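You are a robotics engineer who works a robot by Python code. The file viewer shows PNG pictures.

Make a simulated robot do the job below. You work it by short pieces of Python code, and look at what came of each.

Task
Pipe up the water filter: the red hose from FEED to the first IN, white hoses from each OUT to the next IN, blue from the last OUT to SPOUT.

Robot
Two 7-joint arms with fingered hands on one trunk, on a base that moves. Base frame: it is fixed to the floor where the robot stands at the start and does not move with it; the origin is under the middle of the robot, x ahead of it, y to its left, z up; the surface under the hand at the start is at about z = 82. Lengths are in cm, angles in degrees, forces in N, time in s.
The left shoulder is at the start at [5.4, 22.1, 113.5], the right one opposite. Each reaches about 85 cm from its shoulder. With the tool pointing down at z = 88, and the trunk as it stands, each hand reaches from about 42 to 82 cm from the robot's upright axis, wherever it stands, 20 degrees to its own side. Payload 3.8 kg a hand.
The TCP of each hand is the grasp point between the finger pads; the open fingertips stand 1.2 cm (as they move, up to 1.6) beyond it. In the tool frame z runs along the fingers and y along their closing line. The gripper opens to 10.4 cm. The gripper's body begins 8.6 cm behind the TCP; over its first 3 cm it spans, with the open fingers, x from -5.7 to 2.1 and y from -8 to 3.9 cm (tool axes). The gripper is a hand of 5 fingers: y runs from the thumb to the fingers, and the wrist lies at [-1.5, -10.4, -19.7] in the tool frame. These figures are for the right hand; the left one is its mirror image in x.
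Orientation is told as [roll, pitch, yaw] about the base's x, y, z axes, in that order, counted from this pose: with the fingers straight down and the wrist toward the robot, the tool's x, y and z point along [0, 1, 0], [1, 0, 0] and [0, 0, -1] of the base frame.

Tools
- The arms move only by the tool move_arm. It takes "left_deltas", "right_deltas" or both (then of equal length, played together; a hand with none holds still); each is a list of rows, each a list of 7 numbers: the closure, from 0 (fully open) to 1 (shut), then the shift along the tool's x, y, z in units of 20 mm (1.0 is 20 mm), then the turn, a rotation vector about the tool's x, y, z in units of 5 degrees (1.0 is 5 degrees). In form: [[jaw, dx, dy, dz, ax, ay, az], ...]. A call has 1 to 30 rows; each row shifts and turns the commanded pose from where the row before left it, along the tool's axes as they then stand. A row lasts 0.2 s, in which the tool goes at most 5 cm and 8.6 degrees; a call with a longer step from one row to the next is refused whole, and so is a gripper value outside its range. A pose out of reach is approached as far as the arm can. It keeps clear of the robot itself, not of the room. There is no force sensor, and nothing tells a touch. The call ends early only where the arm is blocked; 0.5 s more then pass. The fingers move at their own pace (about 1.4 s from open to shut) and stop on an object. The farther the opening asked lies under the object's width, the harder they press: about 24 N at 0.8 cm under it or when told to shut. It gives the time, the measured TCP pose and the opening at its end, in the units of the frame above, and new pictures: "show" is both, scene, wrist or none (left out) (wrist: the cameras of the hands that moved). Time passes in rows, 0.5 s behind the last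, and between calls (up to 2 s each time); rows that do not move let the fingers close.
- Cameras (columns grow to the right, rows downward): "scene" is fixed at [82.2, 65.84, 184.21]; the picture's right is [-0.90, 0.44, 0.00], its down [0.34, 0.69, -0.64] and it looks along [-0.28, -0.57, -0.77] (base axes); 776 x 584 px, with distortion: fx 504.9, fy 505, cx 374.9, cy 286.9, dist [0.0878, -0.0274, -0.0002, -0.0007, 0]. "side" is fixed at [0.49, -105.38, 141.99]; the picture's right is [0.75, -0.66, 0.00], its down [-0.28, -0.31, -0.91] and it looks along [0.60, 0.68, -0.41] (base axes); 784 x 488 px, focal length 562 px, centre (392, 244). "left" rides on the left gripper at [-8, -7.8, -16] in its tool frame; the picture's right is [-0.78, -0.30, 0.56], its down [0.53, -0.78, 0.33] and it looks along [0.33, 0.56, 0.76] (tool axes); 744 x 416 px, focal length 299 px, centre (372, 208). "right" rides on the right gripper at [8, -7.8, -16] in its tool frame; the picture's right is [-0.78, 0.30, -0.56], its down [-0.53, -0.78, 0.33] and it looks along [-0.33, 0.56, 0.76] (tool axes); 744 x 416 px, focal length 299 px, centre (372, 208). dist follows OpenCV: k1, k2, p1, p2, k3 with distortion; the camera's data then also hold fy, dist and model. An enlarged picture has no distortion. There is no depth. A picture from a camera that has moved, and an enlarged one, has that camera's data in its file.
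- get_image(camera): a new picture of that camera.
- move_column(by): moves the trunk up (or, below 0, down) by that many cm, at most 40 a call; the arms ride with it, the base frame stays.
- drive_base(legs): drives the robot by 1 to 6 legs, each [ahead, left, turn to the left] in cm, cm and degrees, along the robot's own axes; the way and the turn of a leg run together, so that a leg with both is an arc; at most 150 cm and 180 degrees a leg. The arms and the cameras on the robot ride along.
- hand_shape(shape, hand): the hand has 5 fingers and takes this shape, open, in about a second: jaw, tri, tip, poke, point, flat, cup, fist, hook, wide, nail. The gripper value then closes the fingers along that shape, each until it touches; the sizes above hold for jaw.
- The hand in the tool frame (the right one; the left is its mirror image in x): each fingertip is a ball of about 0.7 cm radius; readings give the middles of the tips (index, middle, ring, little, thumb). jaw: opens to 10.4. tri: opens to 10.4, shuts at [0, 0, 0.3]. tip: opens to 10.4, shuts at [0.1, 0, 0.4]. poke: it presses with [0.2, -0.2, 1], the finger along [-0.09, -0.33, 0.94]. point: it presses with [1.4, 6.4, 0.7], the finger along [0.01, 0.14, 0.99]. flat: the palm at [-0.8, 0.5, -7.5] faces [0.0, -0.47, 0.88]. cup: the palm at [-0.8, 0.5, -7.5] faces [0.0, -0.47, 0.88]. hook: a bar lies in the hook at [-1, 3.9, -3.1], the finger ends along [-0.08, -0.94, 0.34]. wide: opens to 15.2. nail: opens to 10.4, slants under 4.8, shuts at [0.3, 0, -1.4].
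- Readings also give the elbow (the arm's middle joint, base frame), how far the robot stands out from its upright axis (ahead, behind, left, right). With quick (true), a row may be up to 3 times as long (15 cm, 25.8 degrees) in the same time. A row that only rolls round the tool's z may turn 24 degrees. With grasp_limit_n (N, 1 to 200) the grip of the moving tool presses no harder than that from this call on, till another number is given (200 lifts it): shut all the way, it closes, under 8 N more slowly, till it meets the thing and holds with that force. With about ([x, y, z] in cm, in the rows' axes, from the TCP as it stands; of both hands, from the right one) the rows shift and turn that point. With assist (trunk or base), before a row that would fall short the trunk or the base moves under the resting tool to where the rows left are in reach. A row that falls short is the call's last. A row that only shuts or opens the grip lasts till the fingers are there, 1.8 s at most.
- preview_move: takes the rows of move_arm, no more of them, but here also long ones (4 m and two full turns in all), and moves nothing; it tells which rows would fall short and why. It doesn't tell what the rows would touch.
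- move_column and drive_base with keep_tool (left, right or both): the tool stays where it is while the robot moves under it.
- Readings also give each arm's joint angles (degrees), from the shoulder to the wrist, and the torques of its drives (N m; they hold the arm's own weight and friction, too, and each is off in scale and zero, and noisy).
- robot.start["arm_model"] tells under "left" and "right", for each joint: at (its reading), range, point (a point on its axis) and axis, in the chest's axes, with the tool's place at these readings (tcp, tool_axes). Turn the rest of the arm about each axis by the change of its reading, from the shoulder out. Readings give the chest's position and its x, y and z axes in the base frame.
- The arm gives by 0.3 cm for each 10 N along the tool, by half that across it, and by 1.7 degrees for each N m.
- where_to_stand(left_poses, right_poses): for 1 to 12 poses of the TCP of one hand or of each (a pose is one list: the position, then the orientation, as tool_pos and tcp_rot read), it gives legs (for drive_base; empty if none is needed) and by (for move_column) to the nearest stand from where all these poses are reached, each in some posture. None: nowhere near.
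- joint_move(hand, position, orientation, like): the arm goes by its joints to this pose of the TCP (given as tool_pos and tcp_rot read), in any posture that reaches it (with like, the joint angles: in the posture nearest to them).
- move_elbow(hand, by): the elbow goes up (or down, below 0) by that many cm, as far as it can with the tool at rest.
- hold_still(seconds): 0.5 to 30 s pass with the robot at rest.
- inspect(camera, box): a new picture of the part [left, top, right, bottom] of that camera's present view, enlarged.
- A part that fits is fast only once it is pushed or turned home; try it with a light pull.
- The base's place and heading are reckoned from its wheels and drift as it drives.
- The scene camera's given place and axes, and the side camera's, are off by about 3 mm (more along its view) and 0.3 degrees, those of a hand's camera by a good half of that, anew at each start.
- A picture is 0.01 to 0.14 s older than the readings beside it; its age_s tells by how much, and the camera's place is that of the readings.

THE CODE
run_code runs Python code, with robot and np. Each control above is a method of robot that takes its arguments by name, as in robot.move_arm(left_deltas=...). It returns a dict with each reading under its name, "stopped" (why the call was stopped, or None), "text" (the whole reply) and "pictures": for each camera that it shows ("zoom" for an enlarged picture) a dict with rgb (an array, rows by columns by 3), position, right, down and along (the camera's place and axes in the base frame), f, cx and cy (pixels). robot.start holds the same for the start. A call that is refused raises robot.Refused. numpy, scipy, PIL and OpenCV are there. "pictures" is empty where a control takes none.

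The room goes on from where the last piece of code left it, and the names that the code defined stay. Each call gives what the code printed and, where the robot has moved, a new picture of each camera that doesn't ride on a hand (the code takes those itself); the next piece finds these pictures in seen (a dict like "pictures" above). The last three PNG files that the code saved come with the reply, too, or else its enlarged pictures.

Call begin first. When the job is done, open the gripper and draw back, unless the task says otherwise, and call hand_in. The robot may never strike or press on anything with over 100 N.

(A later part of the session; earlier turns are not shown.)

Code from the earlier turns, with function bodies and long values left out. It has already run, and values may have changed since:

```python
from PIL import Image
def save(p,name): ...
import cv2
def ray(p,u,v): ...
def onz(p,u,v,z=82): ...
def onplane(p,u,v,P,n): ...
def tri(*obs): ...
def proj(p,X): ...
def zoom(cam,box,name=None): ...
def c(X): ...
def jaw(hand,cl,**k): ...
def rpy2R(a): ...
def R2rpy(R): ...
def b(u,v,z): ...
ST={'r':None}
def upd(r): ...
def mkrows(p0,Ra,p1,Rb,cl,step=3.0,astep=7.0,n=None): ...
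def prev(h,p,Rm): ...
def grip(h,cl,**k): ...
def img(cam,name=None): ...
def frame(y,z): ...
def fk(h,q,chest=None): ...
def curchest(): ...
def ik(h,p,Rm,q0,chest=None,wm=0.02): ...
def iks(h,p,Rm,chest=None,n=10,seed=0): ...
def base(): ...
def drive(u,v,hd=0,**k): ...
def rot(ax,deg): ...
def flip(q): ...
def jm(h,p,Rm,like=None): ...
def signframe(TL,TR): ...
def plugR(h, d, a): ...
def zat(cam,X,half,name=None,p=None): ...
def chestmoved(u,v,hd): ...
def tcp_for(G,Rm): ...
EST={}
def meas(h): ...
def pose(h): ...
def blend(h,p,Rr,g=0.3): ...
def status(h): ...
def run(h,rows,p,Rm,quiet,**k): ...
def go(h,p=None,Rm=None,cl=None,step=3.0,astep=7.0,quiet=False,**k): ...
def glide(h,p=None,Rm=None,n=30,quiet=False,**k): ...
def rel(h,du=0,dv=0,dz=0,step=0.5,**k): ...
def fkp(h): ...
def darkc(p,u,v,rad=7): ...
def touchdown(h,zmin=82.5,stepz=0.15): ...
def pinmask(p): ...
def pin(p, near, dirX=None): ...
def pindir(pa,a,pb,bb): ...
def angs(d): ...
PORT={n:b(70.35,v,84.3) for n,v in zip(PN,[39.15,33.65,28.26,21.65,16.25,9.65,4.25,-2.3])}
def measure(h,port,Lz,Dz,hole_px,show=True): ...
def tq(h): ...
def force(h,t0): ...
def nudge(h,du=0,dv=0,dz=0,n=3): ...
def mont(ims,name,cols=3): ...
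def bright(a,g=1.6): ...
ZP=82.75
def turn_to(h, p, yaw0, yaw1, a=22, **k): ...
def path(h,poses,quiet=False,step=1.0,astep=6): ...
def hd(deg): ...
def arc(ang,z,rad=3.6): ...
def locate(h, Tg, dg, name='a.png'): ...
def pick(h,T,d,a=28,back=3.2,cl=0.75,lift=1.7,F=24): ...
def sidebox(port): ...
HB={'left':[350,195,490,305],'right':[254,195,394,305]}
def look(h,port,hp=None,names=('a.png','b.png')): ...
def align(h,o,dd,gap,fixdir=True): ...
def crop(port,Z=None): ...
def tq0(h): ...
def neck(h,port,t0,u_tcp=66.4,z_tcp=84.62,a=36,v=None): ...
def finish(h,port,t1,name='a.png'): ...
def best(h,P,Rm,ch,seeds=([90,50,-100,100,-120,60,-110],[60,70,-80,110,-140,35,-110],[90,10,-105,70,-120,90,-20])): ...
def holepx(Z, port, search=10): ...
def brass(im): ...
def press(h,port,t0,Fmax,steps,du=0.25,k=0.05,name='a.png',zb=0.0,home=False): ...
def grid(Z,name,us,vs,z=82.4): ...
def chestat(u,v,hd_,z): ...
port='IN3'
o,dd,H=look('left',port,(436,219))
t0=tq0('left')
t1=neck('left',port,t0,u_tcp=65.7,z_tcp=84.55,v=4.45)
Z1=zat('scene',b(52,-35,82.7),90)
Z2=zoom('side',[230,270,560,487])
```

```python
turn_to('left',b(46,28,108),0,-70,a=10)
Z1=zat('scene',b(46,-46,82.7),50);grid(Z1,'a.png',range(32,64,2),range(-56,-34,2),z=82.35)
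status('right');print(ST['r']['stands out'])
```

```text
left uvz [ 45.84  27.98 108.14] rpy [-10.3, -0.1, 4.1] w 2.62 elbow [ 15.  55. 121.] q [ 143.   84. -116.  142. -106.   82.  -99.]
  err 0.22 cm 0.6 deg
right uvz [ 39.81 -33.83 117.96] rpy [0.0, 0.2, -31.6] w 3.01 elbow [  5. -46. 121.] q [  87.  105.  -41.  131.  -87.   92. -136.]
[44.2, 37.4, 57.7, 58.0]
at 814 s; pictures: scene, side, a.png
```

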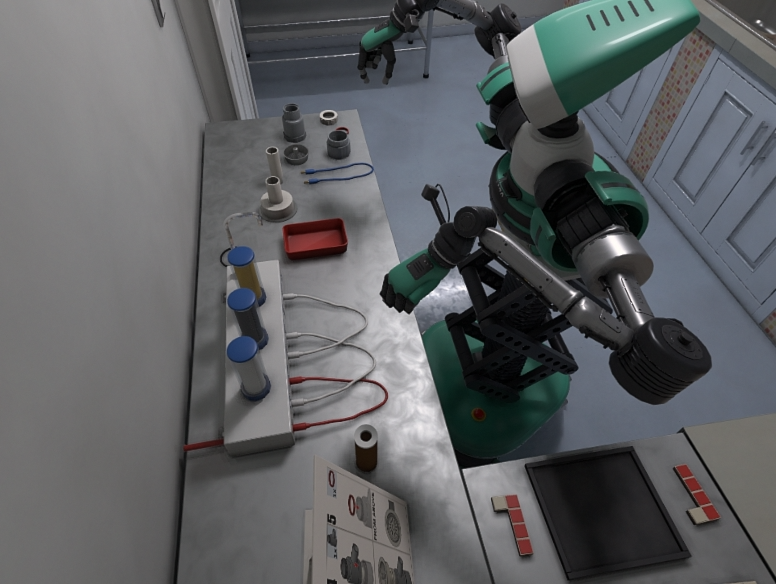

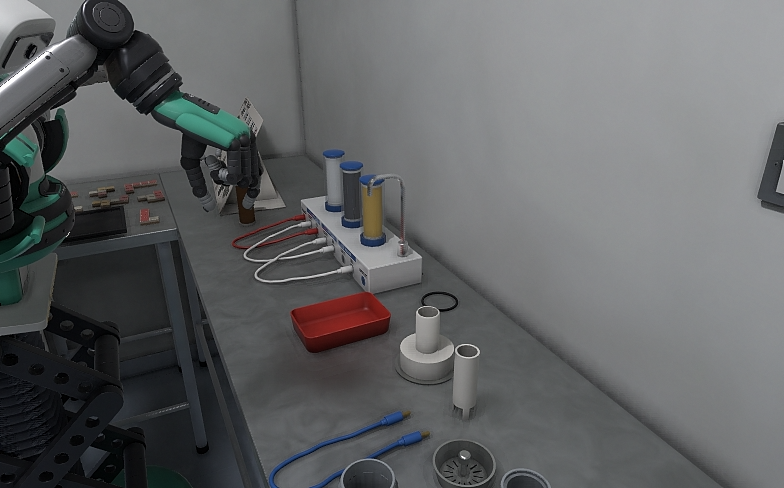

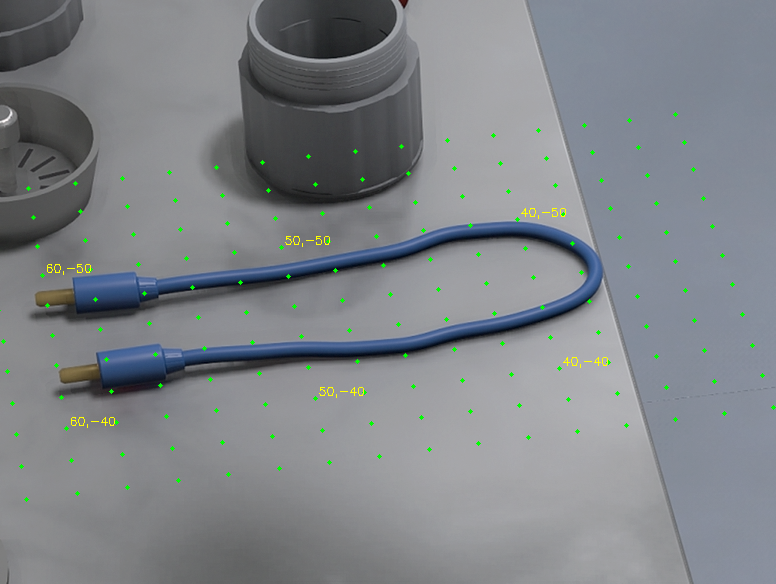

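```python
RU=plugR('right',hd(90),0)
way=[b(38,-46,83.3),b(30,-46,81),b(48,-46,105),b(50,-46,113),b(62,-4,113),b(62,-4,105),b(52,-4,100),b(38,-4,84)]
q0=np.array(ST['r']['right_joint angles'],float)
for bs in [(-4,-10),(-8,-15),(-8,-5),(-2,0),(-10,-20)]:
    for z in (118.7,125):
        ch=chestat(bs[0],bs[1],0,z);q=q0.copy();out=[]
        for P in way:
            q,e,m=ik('right',P,RU,q,ch);out.append((round(e,1),round(m)))
        print(bs,z,out)
```

```text
(-4, -10) 118.7 [(np.float64(0.0), 21), (np.float64(0.0), 6), (np.float64(0.0), 23), (np.float64(0.0), 19), (np.float64(0.0), 20), (np.float64(0.0), 23), (np.float64(0.0), 35), (np.float64(0.0), 29)]
(-4, -10) 125 [(np.float64(0.0), 17), (np.float64(0.7), 0), (np.float64(0.0), 25), (np.float64(0.0), 20), (np.float64(0.0), 20), (np.float64(0.0), 21), (np.float64(0.0), 33), (np.float64(0.0), 20)]
(-8, -15) 118.7 [(np.float64(0.0), 24), (np.float64(0.0), 8), (np.float64(0.0), 29), (np.float64(0.0), 24), (np.float64(2.6), 0), (np.float64(1.6), 0), (np.float64(0.0), 22), (np.float64(0.0), 26)]
(-8, -15) 125 [(np.float64(0.0), 16), (np.float64(0.0), 3), (np.float64(0.0), 31), (np.float64(0.0), 26), (np.float64(2.7), 0), (np.float64(2.4), 0), (np.float64(0.0), 20), (np.float64(0.0), 24)]
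(-8, -5) 118.7 [(np.float64(0.0), 31), (np.float64(0.0), 21), (np.float64(0.0), 12), (np.float64(0.0), 8), (np.float64(0.0), 19), (np.float64(0.0), 24), (np.float64(0.0), 41), (np.float64(0.0), 25)]
(-8, -5) 125 [(np.float64(0.0), 32), (np.float64(0.0), 8), (np.float64(0.0), 15), (np.float64(0.0), 8), (np.float64(12.4), 0), (np.float64(13.4), 0), (np.float64(9.3), 0), (np.float64(11.9), 0)]
(-2, 0) 118.7 [(np.float64(0.0), 31), (np.float64(0.0), 22), (np.float64(0.0), 5), (np.float64(0.0), 3), (np.float64(0.0), 41), (np.float64(0.0), 44), (np.float64(0.0), 40), (np.float64(0.0), 18)]
(-2, 0) 125 [(np.float64(0.0), 32), (np.float64(0.0), 9), (np.float64(0.0), 6), (np.float64(0.0), 3), (np.float64(0.0), 42), (np.float64(0.0), 43), (np.float64(0.0), 39), (np.float64(0.0), 10)]
(-10, -20) 118.7 [(np.float64(0.0), 21), (np.float64(0.0), 8), (np.float64(0.0), 35), (np.float64(0.0), 29), (np.float64(6.1), 0), (np.float64(5.2), 0), (np.float64(0.0), 8), (np.float64(0.0), 17)]
(-10, -20) 125 [(np.float64(0.0), 14), (np.float64(0.0), 1), (np.float64(0.0), 36), (np.float64(0.0), 31), (np.float64(6.3), 0), (np.float64(6.0), 0), (np.float64(0.0), 3), (np.float64(0.0), 14)]
at 814 s; pictures: none, as the robot has not moved
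```

```python
drive(-5,-6,0);EST.clear()
grip('right',0.6,grasp_limit_n=200)
go('right',b(38.3,-46,104),plugR('right',hd(82),0),step=2.5)
go('right',b(38.3,-46,88),RU,step=2)
Z=img('right','a.png');Z1=zat('right',b(39,-46,82.4),110);grid(Z1,'b.png',range(32,50,1),range(-52,-38,1),z=82.35)
Z2=zat('scene',b(42,-46,82.7),50,'c.png')
```

```text
base (array([-5.47, -6.09]), np.float64(-0.20000000000000107)) [44.3, 36.1, 57.6, 58.0]
right width 3.85 [[-0.03, 2.7, 0.45], [-0.9, -0.34, -4.71], [-2.51, -0.76, -5.5], [-3.58, -0.77, -6.29], [0.06, -2.78, 0.31]]
right uvz [ 38.08 -46.04 104.08] rpy [0.0, -0.3, -23.4] w 3.85 elbow [ -3. -57. 121.] q [  73.  101.  -59.  125. -103.   64. -143.]
  err 0.23 cm 0.3 deg
right uvz [ 38.48 -46.05  88.02] rpy [0.0, 0.1, -15.5] w 3.85 elbow [ -1. -58. 119.] q [  59.   97.  -73.  120. -120.   38. -141.]
  err 0.19 cm 0.1 deg
at 822 s; pictures: scene, side, a.png, b.png, c.png
```

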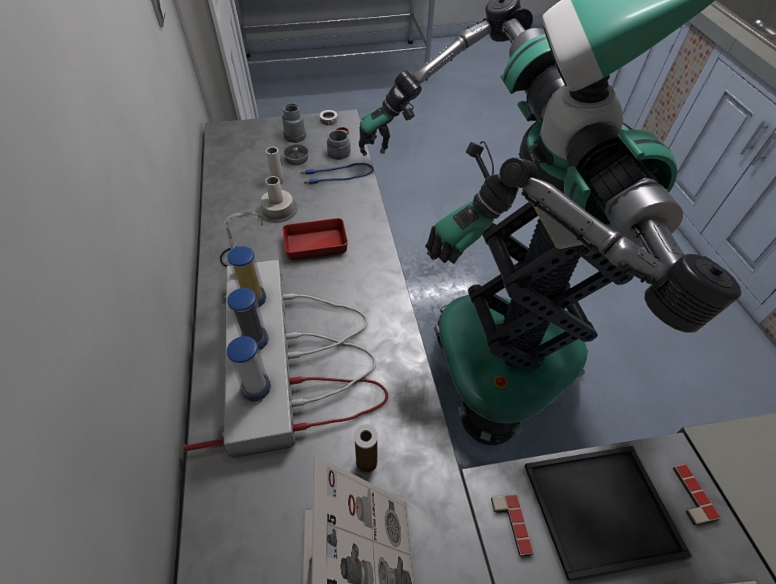

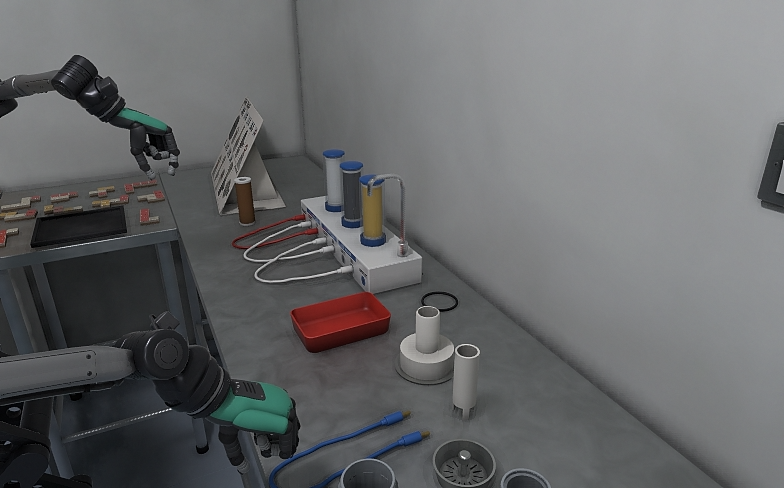

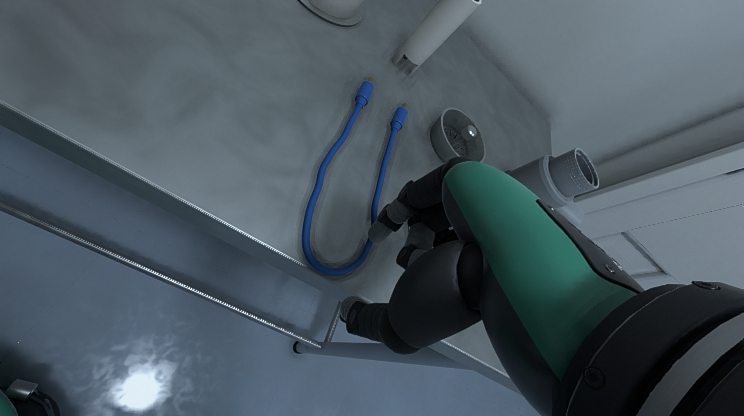

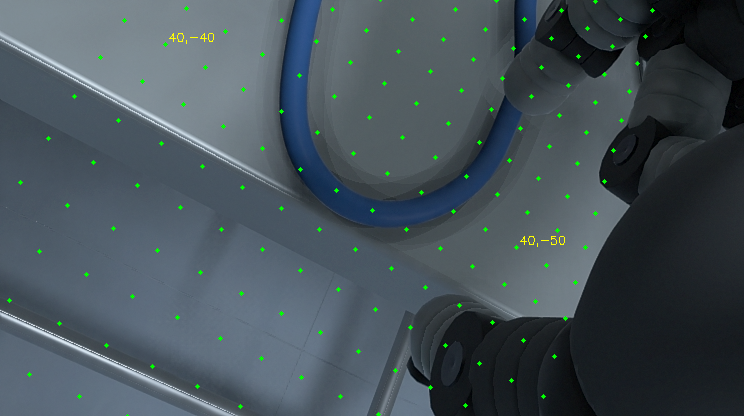

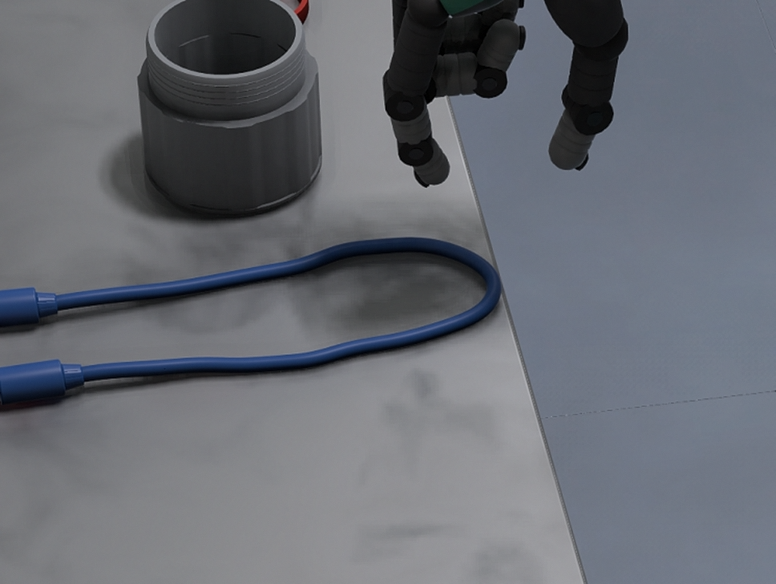

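```python
for px in [(320,178),(345,200),(380,213),(420,210),(460,192),(300,196),(500,308)]: print(px,c(onz(Z1,*px,82.35)))
go('right',b(37.8,-45.7,84.0),RU,step=1)
touchdown('right')
rel('right',0,0,0.15,quiet=True)
rel('right',-3.0,0,0,step=0.5)
zoom('right',[250,170,470,340],'a.png')
```

```text
(320, 178) [ 39.06 -44.53  82.35]
(345, 200) [ 38.89 -45.3   82.35]
(380, 213) [ 39.03 -46.23  82.35]
(420, 210) [ 39.59 -47.16  82.35]
(460, 192) [ 40.53 -47.99  82.35]
(300, 196) [ 38.46 -44.28  82.35]
(500, 308) [ 38.42 -50.1   82.35]
right uvz [ 37.79 -45.83  84.03] rpy [0.1, 0.1, -15.6] w 3.85 elbow [ -0. -58. 118.] q [  55.   95.  -76.  118. -129.   34. -135.]
  err 0.13 cm 0.2 deg
  cmd 83.86 meas 83.89 fk 84.09 tq 13.0
  cmd 83.71 meas 83.70 fk 83.92 tq 13.7
  cmd 83.56 meas 83.58 fk 83.79 tq 13.5
  cmd 83.41 meas 83.62 fk 83.63 tq 13.8
  cmd 83.26 meas 83.29 fk 83.49 tq 13.3
  cmd 83.11 meas 83.15 fk 83.39 tq 11.4
  cmd 82.96 meas 83.12 fk 83.11 tq 11.2
  cmd 82.81 meas 83.14 fk 83.22 tq 8.6
right uvz [ 34.71 -45.67  82.84] rpy [-0.1, 0.1, -15.6] w 4.09 elbow [ -2. -57. 120.] q [  55.   99.  -81.  122. -136.   31. -128.]
  err 0.21 cm 0.3 deg
at 831 s; pictures: scene, side, a.png
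```

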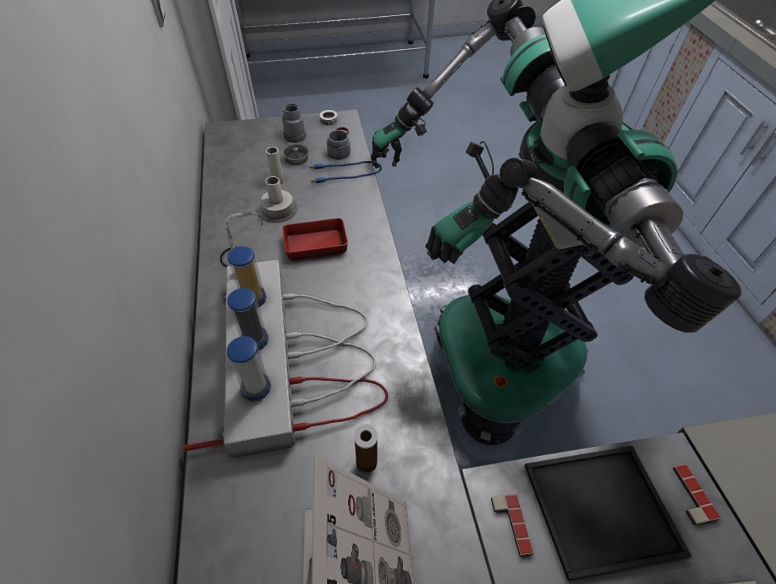

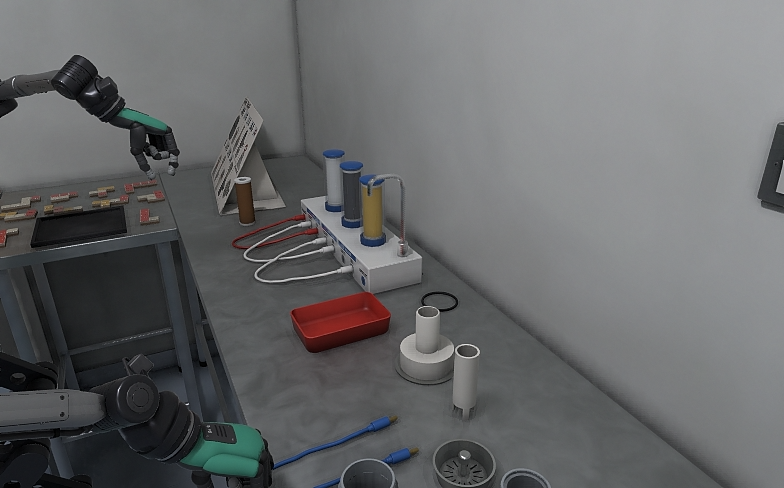

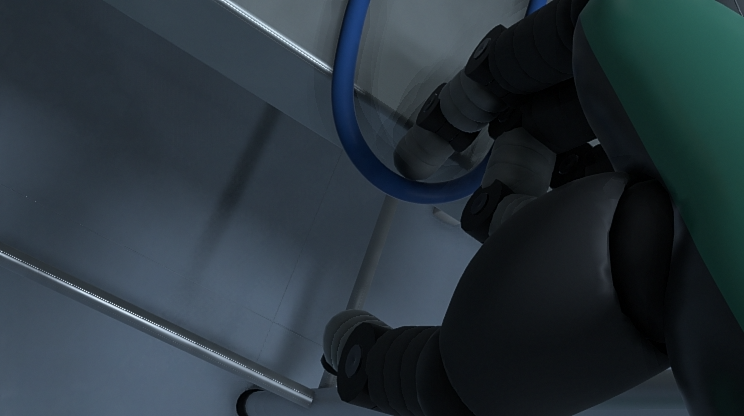

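```python
go('right',b(32.7,-45.7,82.3),RU,step=0.5)
go('right',b(31.7,-45.7,80.8),RU,step=0.5)
Z=zoom('right',[250,170,470,340]);Image.fromarray(bright(Z['rgb'],1.8)).save('a.png')
zat('scene',b(38,-46,82.7),45,'b.png')
```

```text
right uvz [ 32.71 -45.82  82.4 ] rpy [-0.2, 0.1, -15.0] w 4.13 elbow [ -3. -57. 120.] q [  59.  101.  -88.  124. -140.   29. -127.]
  err 0.16 cm 0.5 deg
right uvz [ 31.62 -45.77  80.6 ] rpy [-0.1, 0.2, -15.0] w 4.13 elbow [ -3. -58. 120.] q [  59.  101.  -91.  124. -146.   27. -121.]
  err 0.23 cm 0.5 deg
at 833 s; pictures: scene, side, a.png, b.png
```

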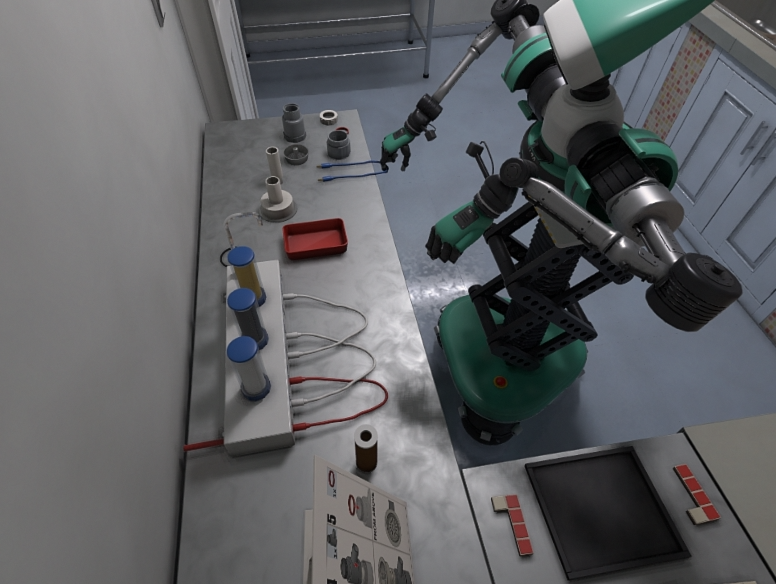

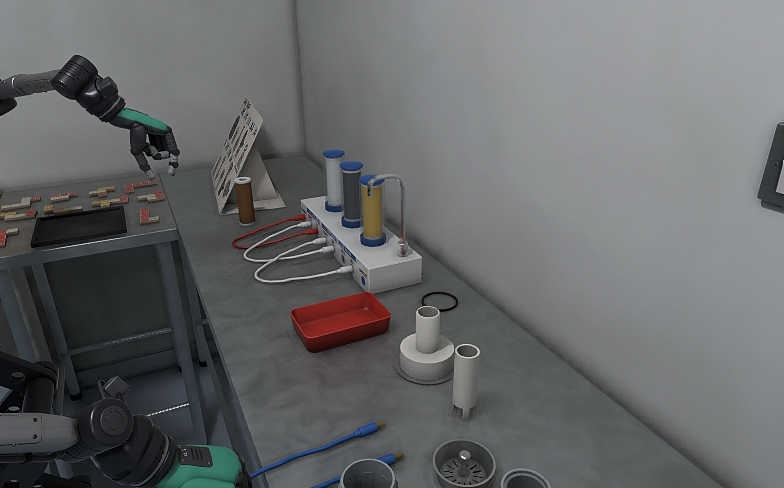

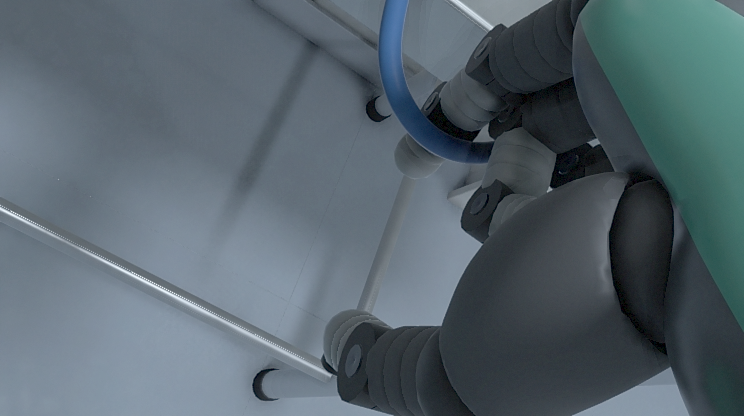

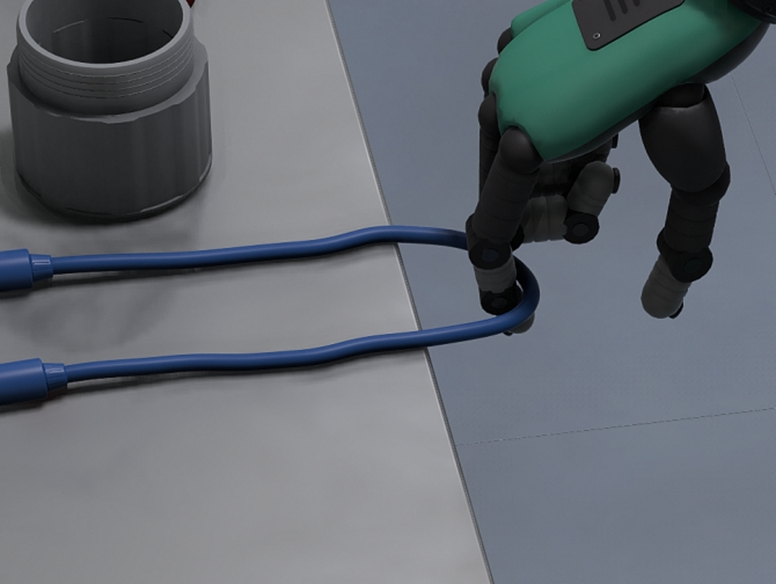

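```python
grip('right',1.0,grasp_limit_n=14)
Z=zoom('right',[250,170,470,340]);Image.fromarray(bright(Z['rgb'],1.8)).save('a.png')
glide('right',b(32.5,-45.7,88),RU,n=12)
Z=zoom('right',[250,170,470,340]);Image.fromarray(bright(Z['rgb'],1.8)).save('b.png')
zat('scene',b(42,-46,85),55,'c.png')
```

```text
right width 0.0 [[0.26, 0.42, 0.48], [-0.9, -0.34, -4.71], [-2.51, -0.76, -5.5], [-3.58, -0.77, -6.29], [0.01, -0.53, 0.39]]
right uvz [ 32.47 -45.68  87.94] rpy [0.2, 0.1, -15.5] w 0.0 elbow [ -5. -57. 123.] q [  58.  108.  -79.  130. -125.   32. -136.]
  err 0.07 cm 0.2 deg
at 839 s; pictures: scene, side, a.png, b.png, c.png
```

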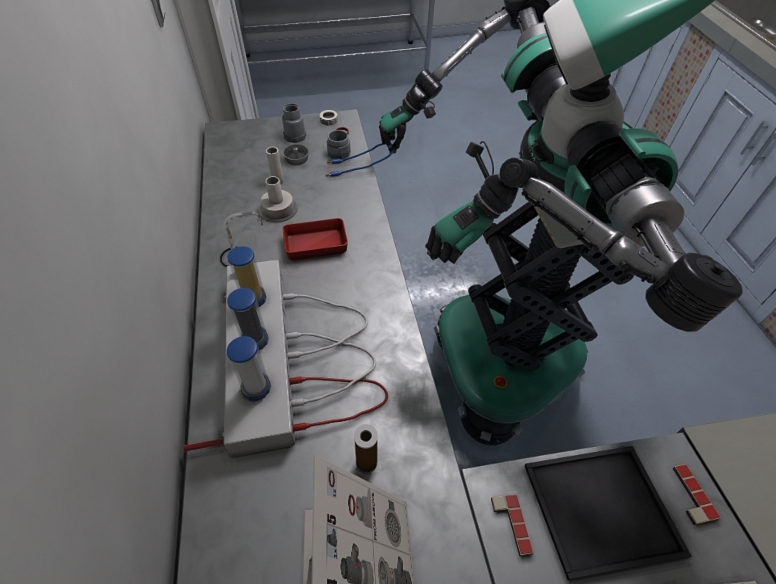

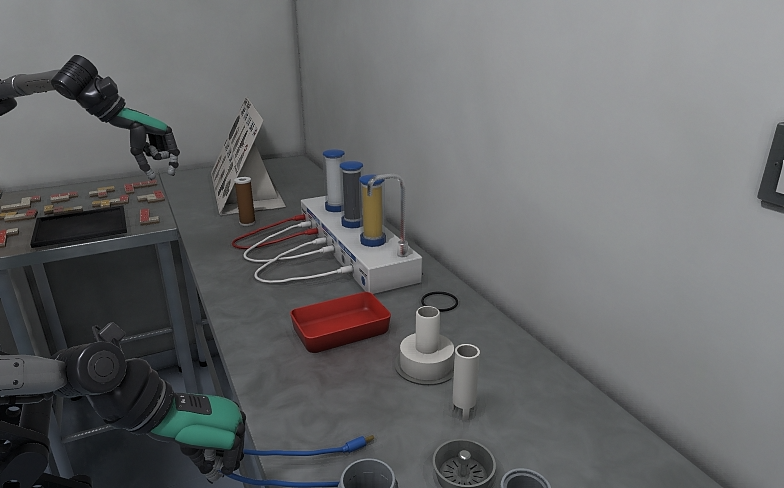

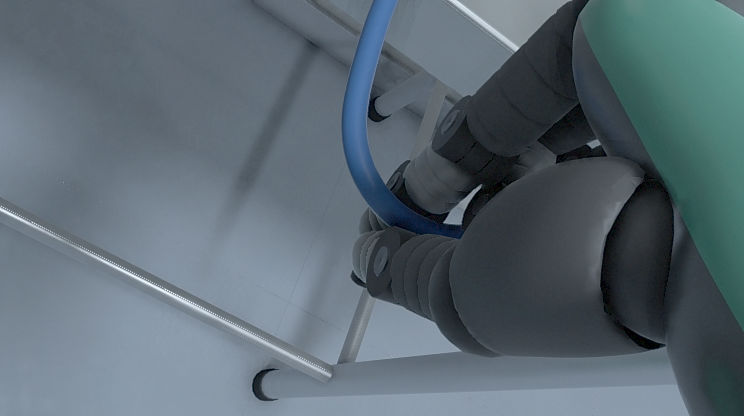

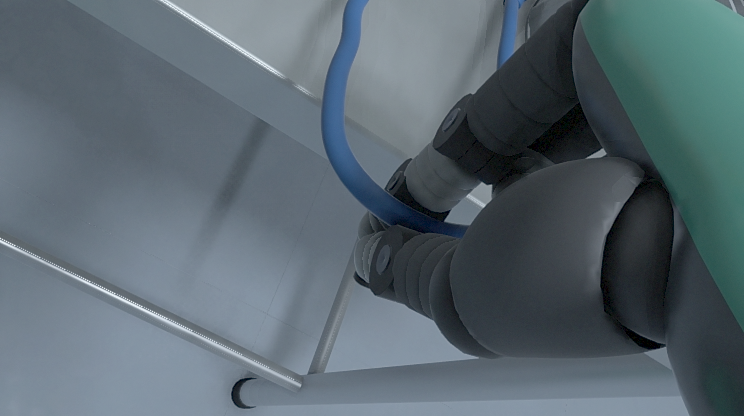

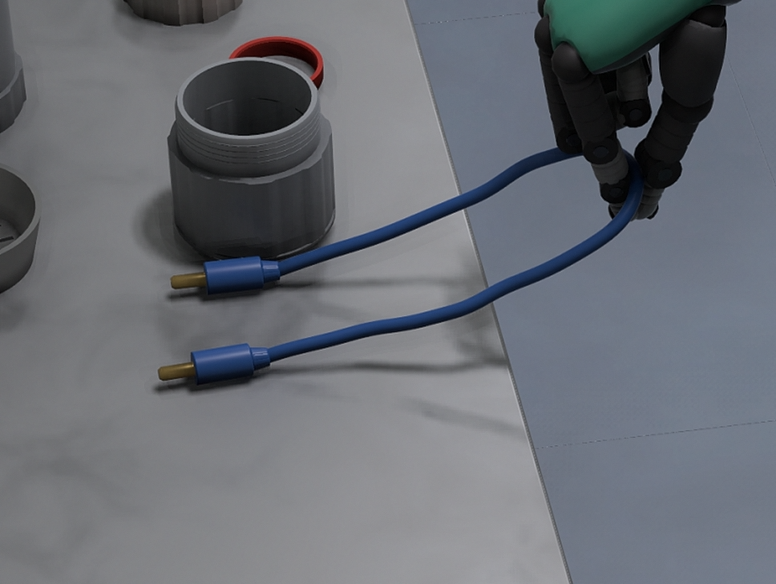

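```python
glide('right',b(39,-37,96),RU,n=16)
zat('scene',b(44,-42,88),65,'a.png')
glide('right',b(46,-36,103),RU,n=14)
zat('scene',b(46,-38,92),65,'b.png')
glide('right',b(47,-34,112),RU,n=14)
img('right','c.png')
```

```text
right uvz [ 38.92 -37.03  95.99] rpy [0.2, 0.1, -15.4] w 0.0 elbow [  1. -57. 118.] q [  65.   90.  -64.  130. -120.   59. -132.]
  err 0.09 cm 0.2 deg
right uvz [ 45.85 -35.91 103.01] rpy [0.2, 0.1, -15.4] w 0.0 elbow [  9. -56. 116.] q [  73.   75.  -58.  116. -114.   73. -140.]
  err 0.17 cm 0.2 deg
right uvz [ 47.05 -34.01 112.05] rpy [-0.2, 0.2, -15.3] w 0.0 elbow [ 13. -54. 117.] q [  84.   65.  -53.  109. -111.   88. -142.]
  err 0.07 cm 0.3 deg
at 852 s; pictures: scene, side, a.png, b.png, c.png
```

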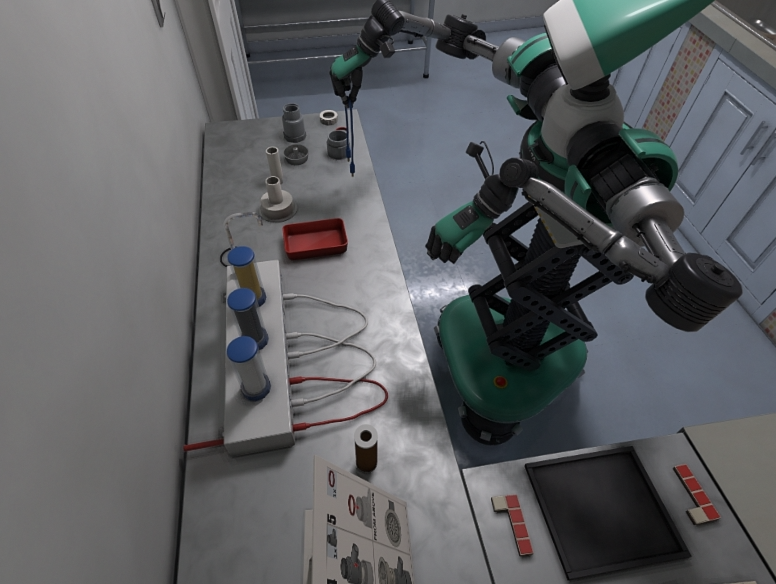

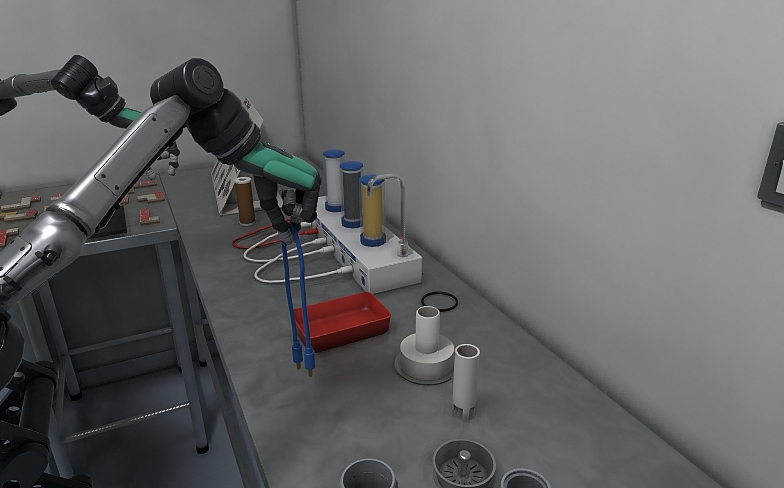

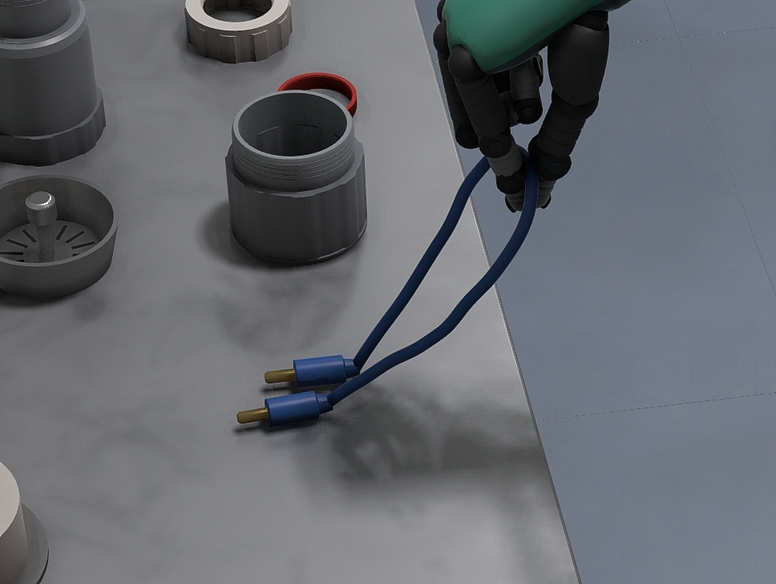

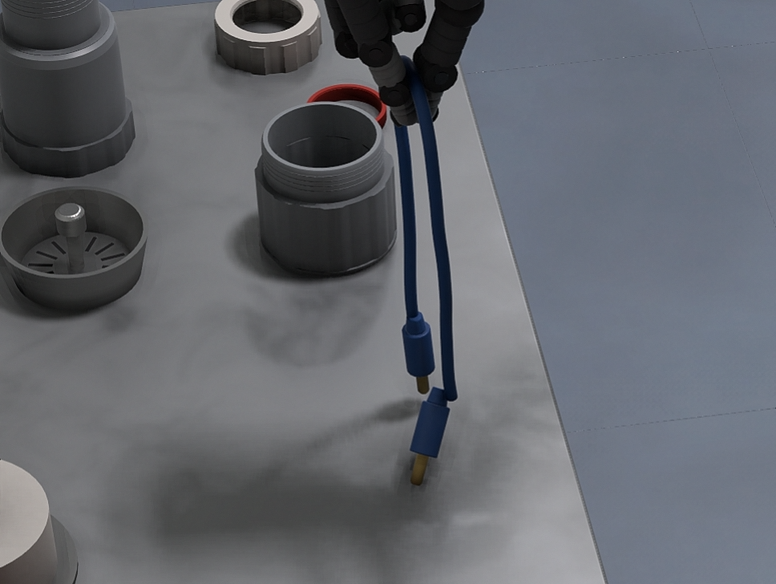

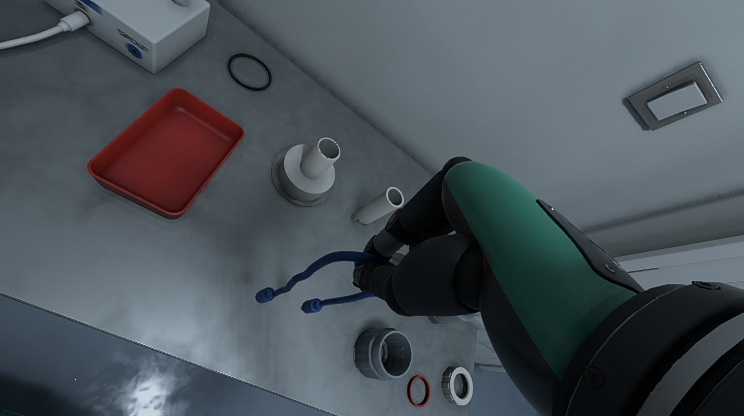

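```python
go('left',b(44,36,112),step=2.5)
S=zat('scene',b(47,-34,94),40,'a.png');D=zat('side',b(47,-34,92),40,'b.png')
def pins(p,amin=40):
    m=cv2.morphologyEx(pinmask(p).astype(np.uint8),cv2.MORPH_CLOSE,np.ones((5,5),np.uint8));m=cv2.morphologyEx(m,cv2.MORPH_OPEN,np.ones((3,3),np.uint8))
    n,lab,st,cen=cv2.connectedComponentsWithStats(m);return [(np.round(cen[i]),st[i,4]) for i in range(1,n) if st[i,4]>amin]
print(pins(S),pins(D))
for s,_ in pins(S):
    for d_,_ in pins(D):
        X,e=tri((S,)+tuple(s),(D,)+tuple(d_));print(c(X),e)
```

```text
left uvz [ 44.05  35.89 112.17] rpy [-10.2, -0.1, 4.3] w 2.62 elbow [  3.  45. 120.] q [ 137.   88. -111.  107.  -99.   75. -137.]
  err 0.21 cm 0.1 deg
[(array([396., 238.]), np.int32(507)), (array([441., 388.]), np.int32(500))] [(array([352., 317.]), np.int32(2208)), (array([482., 385.]), np.int32(2431))]
[ 45.87 -37.3   93.34] [0.52, 0.52]
[ 46.52 -38.6   92.57] [0.29, 0.29]
[ 46.   -33.65  90.62] [0.29, 0.29]
[ 46.68 -35.    89.8 ] [1.15, 1.15]
at 857 s; pictures: scene, side, a.png, b.png
```

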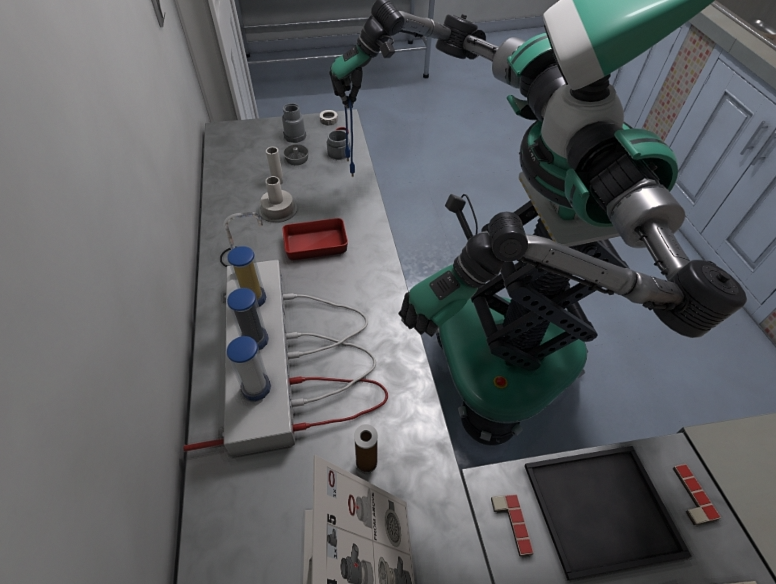

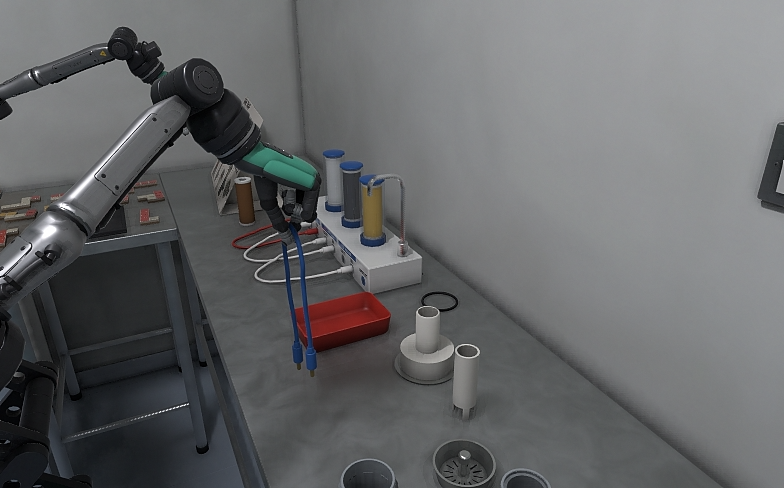

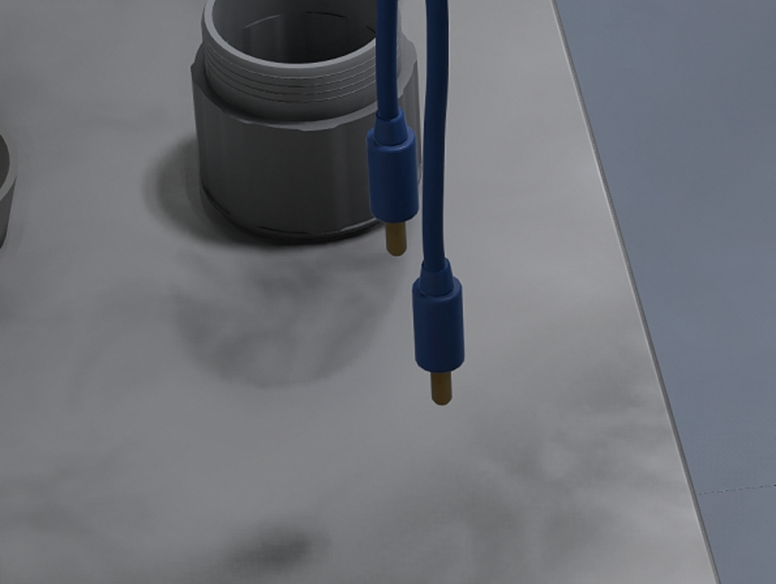

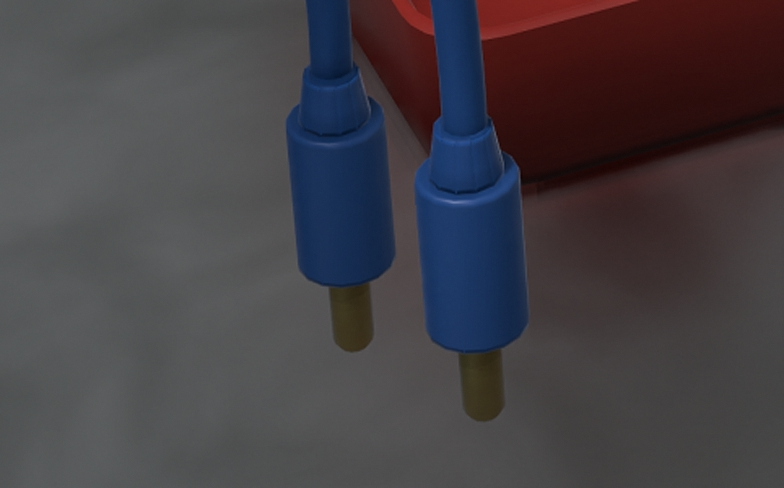

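```python
print(prev('right',b(63,-1.3,112),RU)['text'][:200])
glide('right',b(50,-10,112),RU,n=26)
glide('right',b(63,-1.3,106),RU,n=24)
robot.hold_still(seconds=1.5)
zat('scene',b(60,-3,90),60,'a.png');zat('side',b(60,-3,92),70,'b.png')
```

```text
every row is in reach
right fingertips at the last pose, as now bent (base frame): [[60.6, -17.9, 111.8], [60.0, -18.8, 118.0], [59.4, -20.3, 118.6], [58.8, -21.4, 119.1], [59.9, -17.9, 111.8]]
right uvz [ 49.98 -10.11 112.  ] rpy [-0.2, 0.2, -15.2] w 0.0 elbow [ 26. -39. 119.] q [  95.   26.  -66.   96. -123.   97. -120.]
  err 0.11 cm 0.3 deg
right uvz [ 62.96  -1.3  105.94] rpy [0.2, -0.2, -15.3] w 0.0 elbow [ 28. -24. 120.] q [  97.   -2.  -76.   44. -126.   75. -133.]
  err 0.07 cm 0.3 deg
at 871 s; pictures: scene, side, a.png, b.png
```

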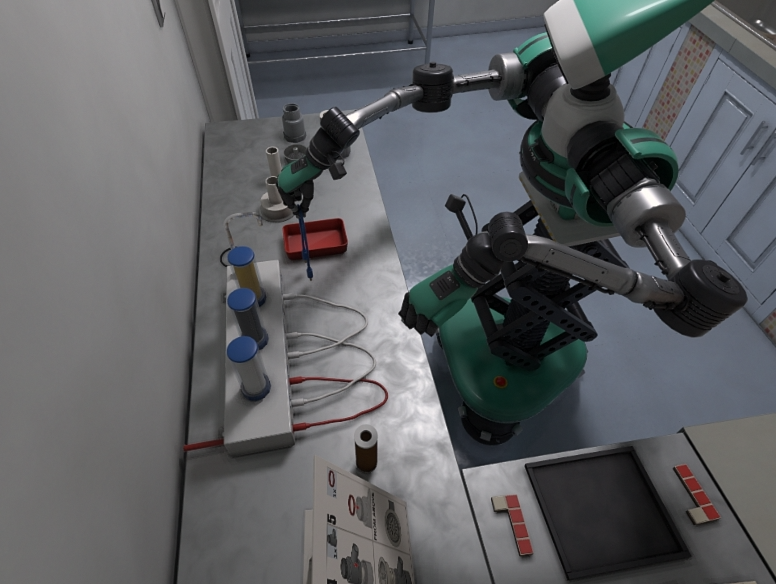

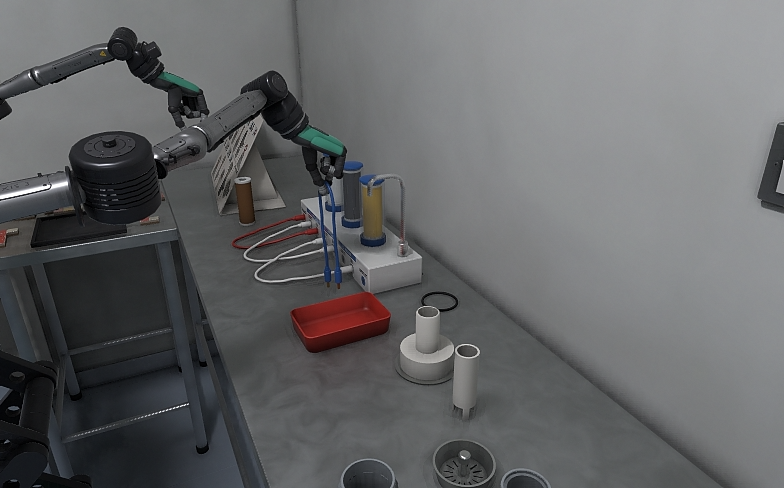

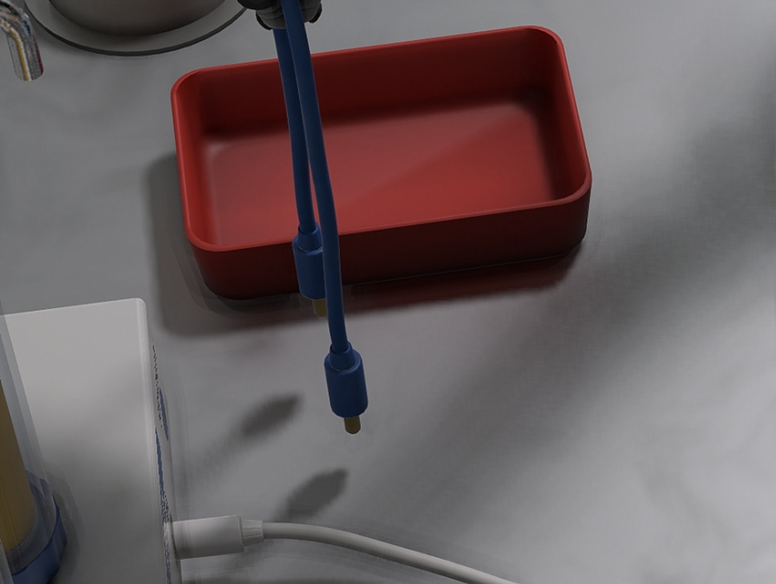

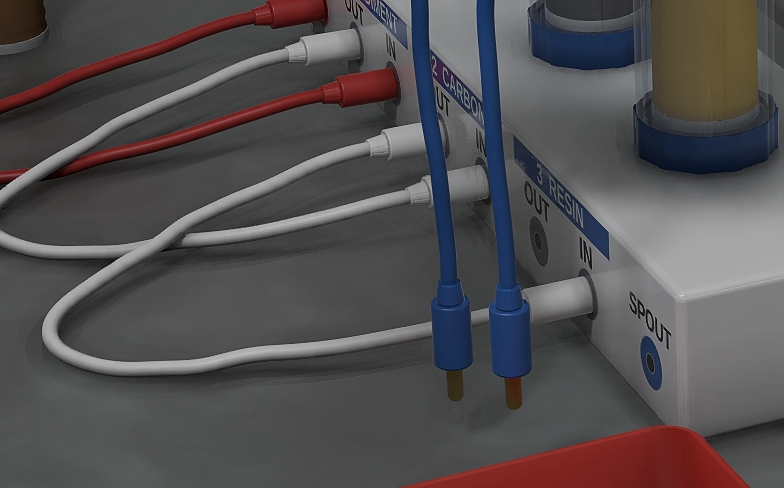

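```python
pts=[(62.3,104.0),(60,103.2),(56.5,101.8),(53,100)]
path('right',[(b(u,-1.3,z),RU) for u,z in pts],step=1.0)
zat('side',b(58,-3,88),60,'a.png')
```

```text
right uvz [ 53.04  -1.38 100.11] rpy [-0.3, 0.2, -15.3] w 0.0 elbow [ 28. -32. 116.] q [  91.   13.  -81.   82. -130.   83. -112.]
  err 0.14 cm 0.4 deg
at 875 s; pictures: scene, side, a.png
```

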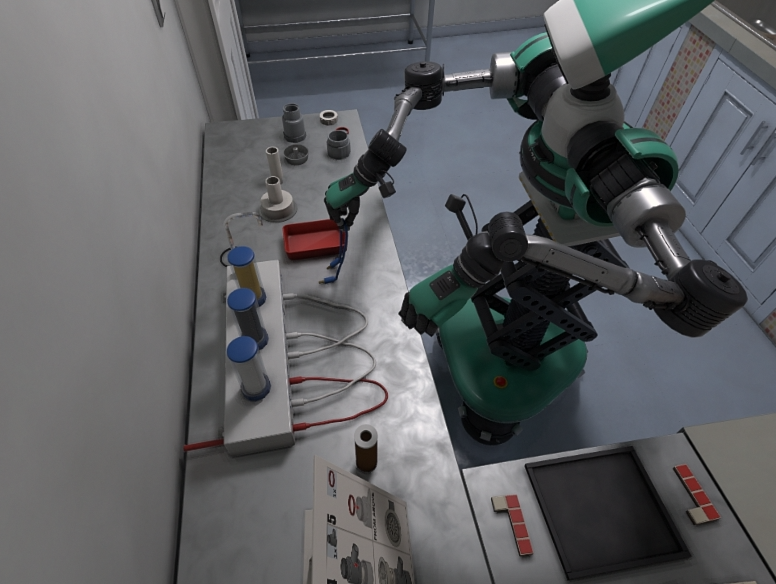

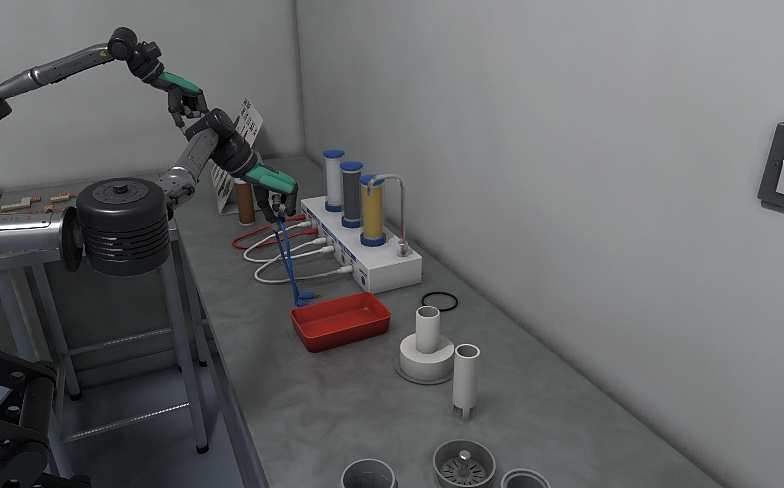

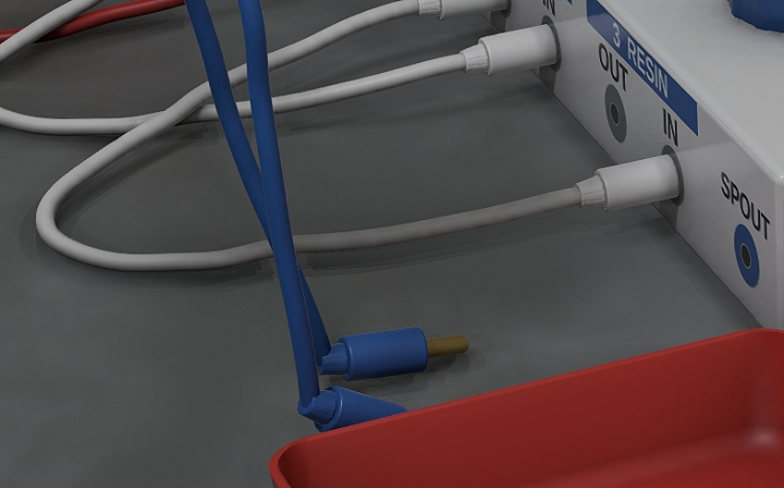

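```python
pts=[(55-17.2*np.sin(a),82.4+17.2*np.cos(a)) for a in np.radians([20,35,50,65,78,86])]
path('right',[(b(u,-1.3,z),RU) for u,z in pts],step=1.4)
zat('scene',b(48,-3,84),60,'a.png')
grip('right',0.6,grasp_limit_n=200)
Z=zoom('right',[250,130,470,340]);Image.fromarray(bright(Z['rgb'],1.8)).save('b.png')
zat('side',b(46,-3,84),70,'c.png')
```

```text
right uvz [37.92 -1.3  83.59] rpy [-0.1, -0.1, -15.4] w 0.0 elbow [ 26. -35. 108.] q [  76.   20.  -98.  109. -149.   85.  -84.]
  err 0.07 cm 0.1 deg
right width 4.18 [[-0.03, 2.8, 0.34], [-0.88, -0.29, -4.79], [-2.46, -0.68, -5.58], [-3.66, -0.77, -6.23], [0.04, -2.89, 0.38]]
at 881 s; pictures: scene, side, a.png, b.png, c.png
```

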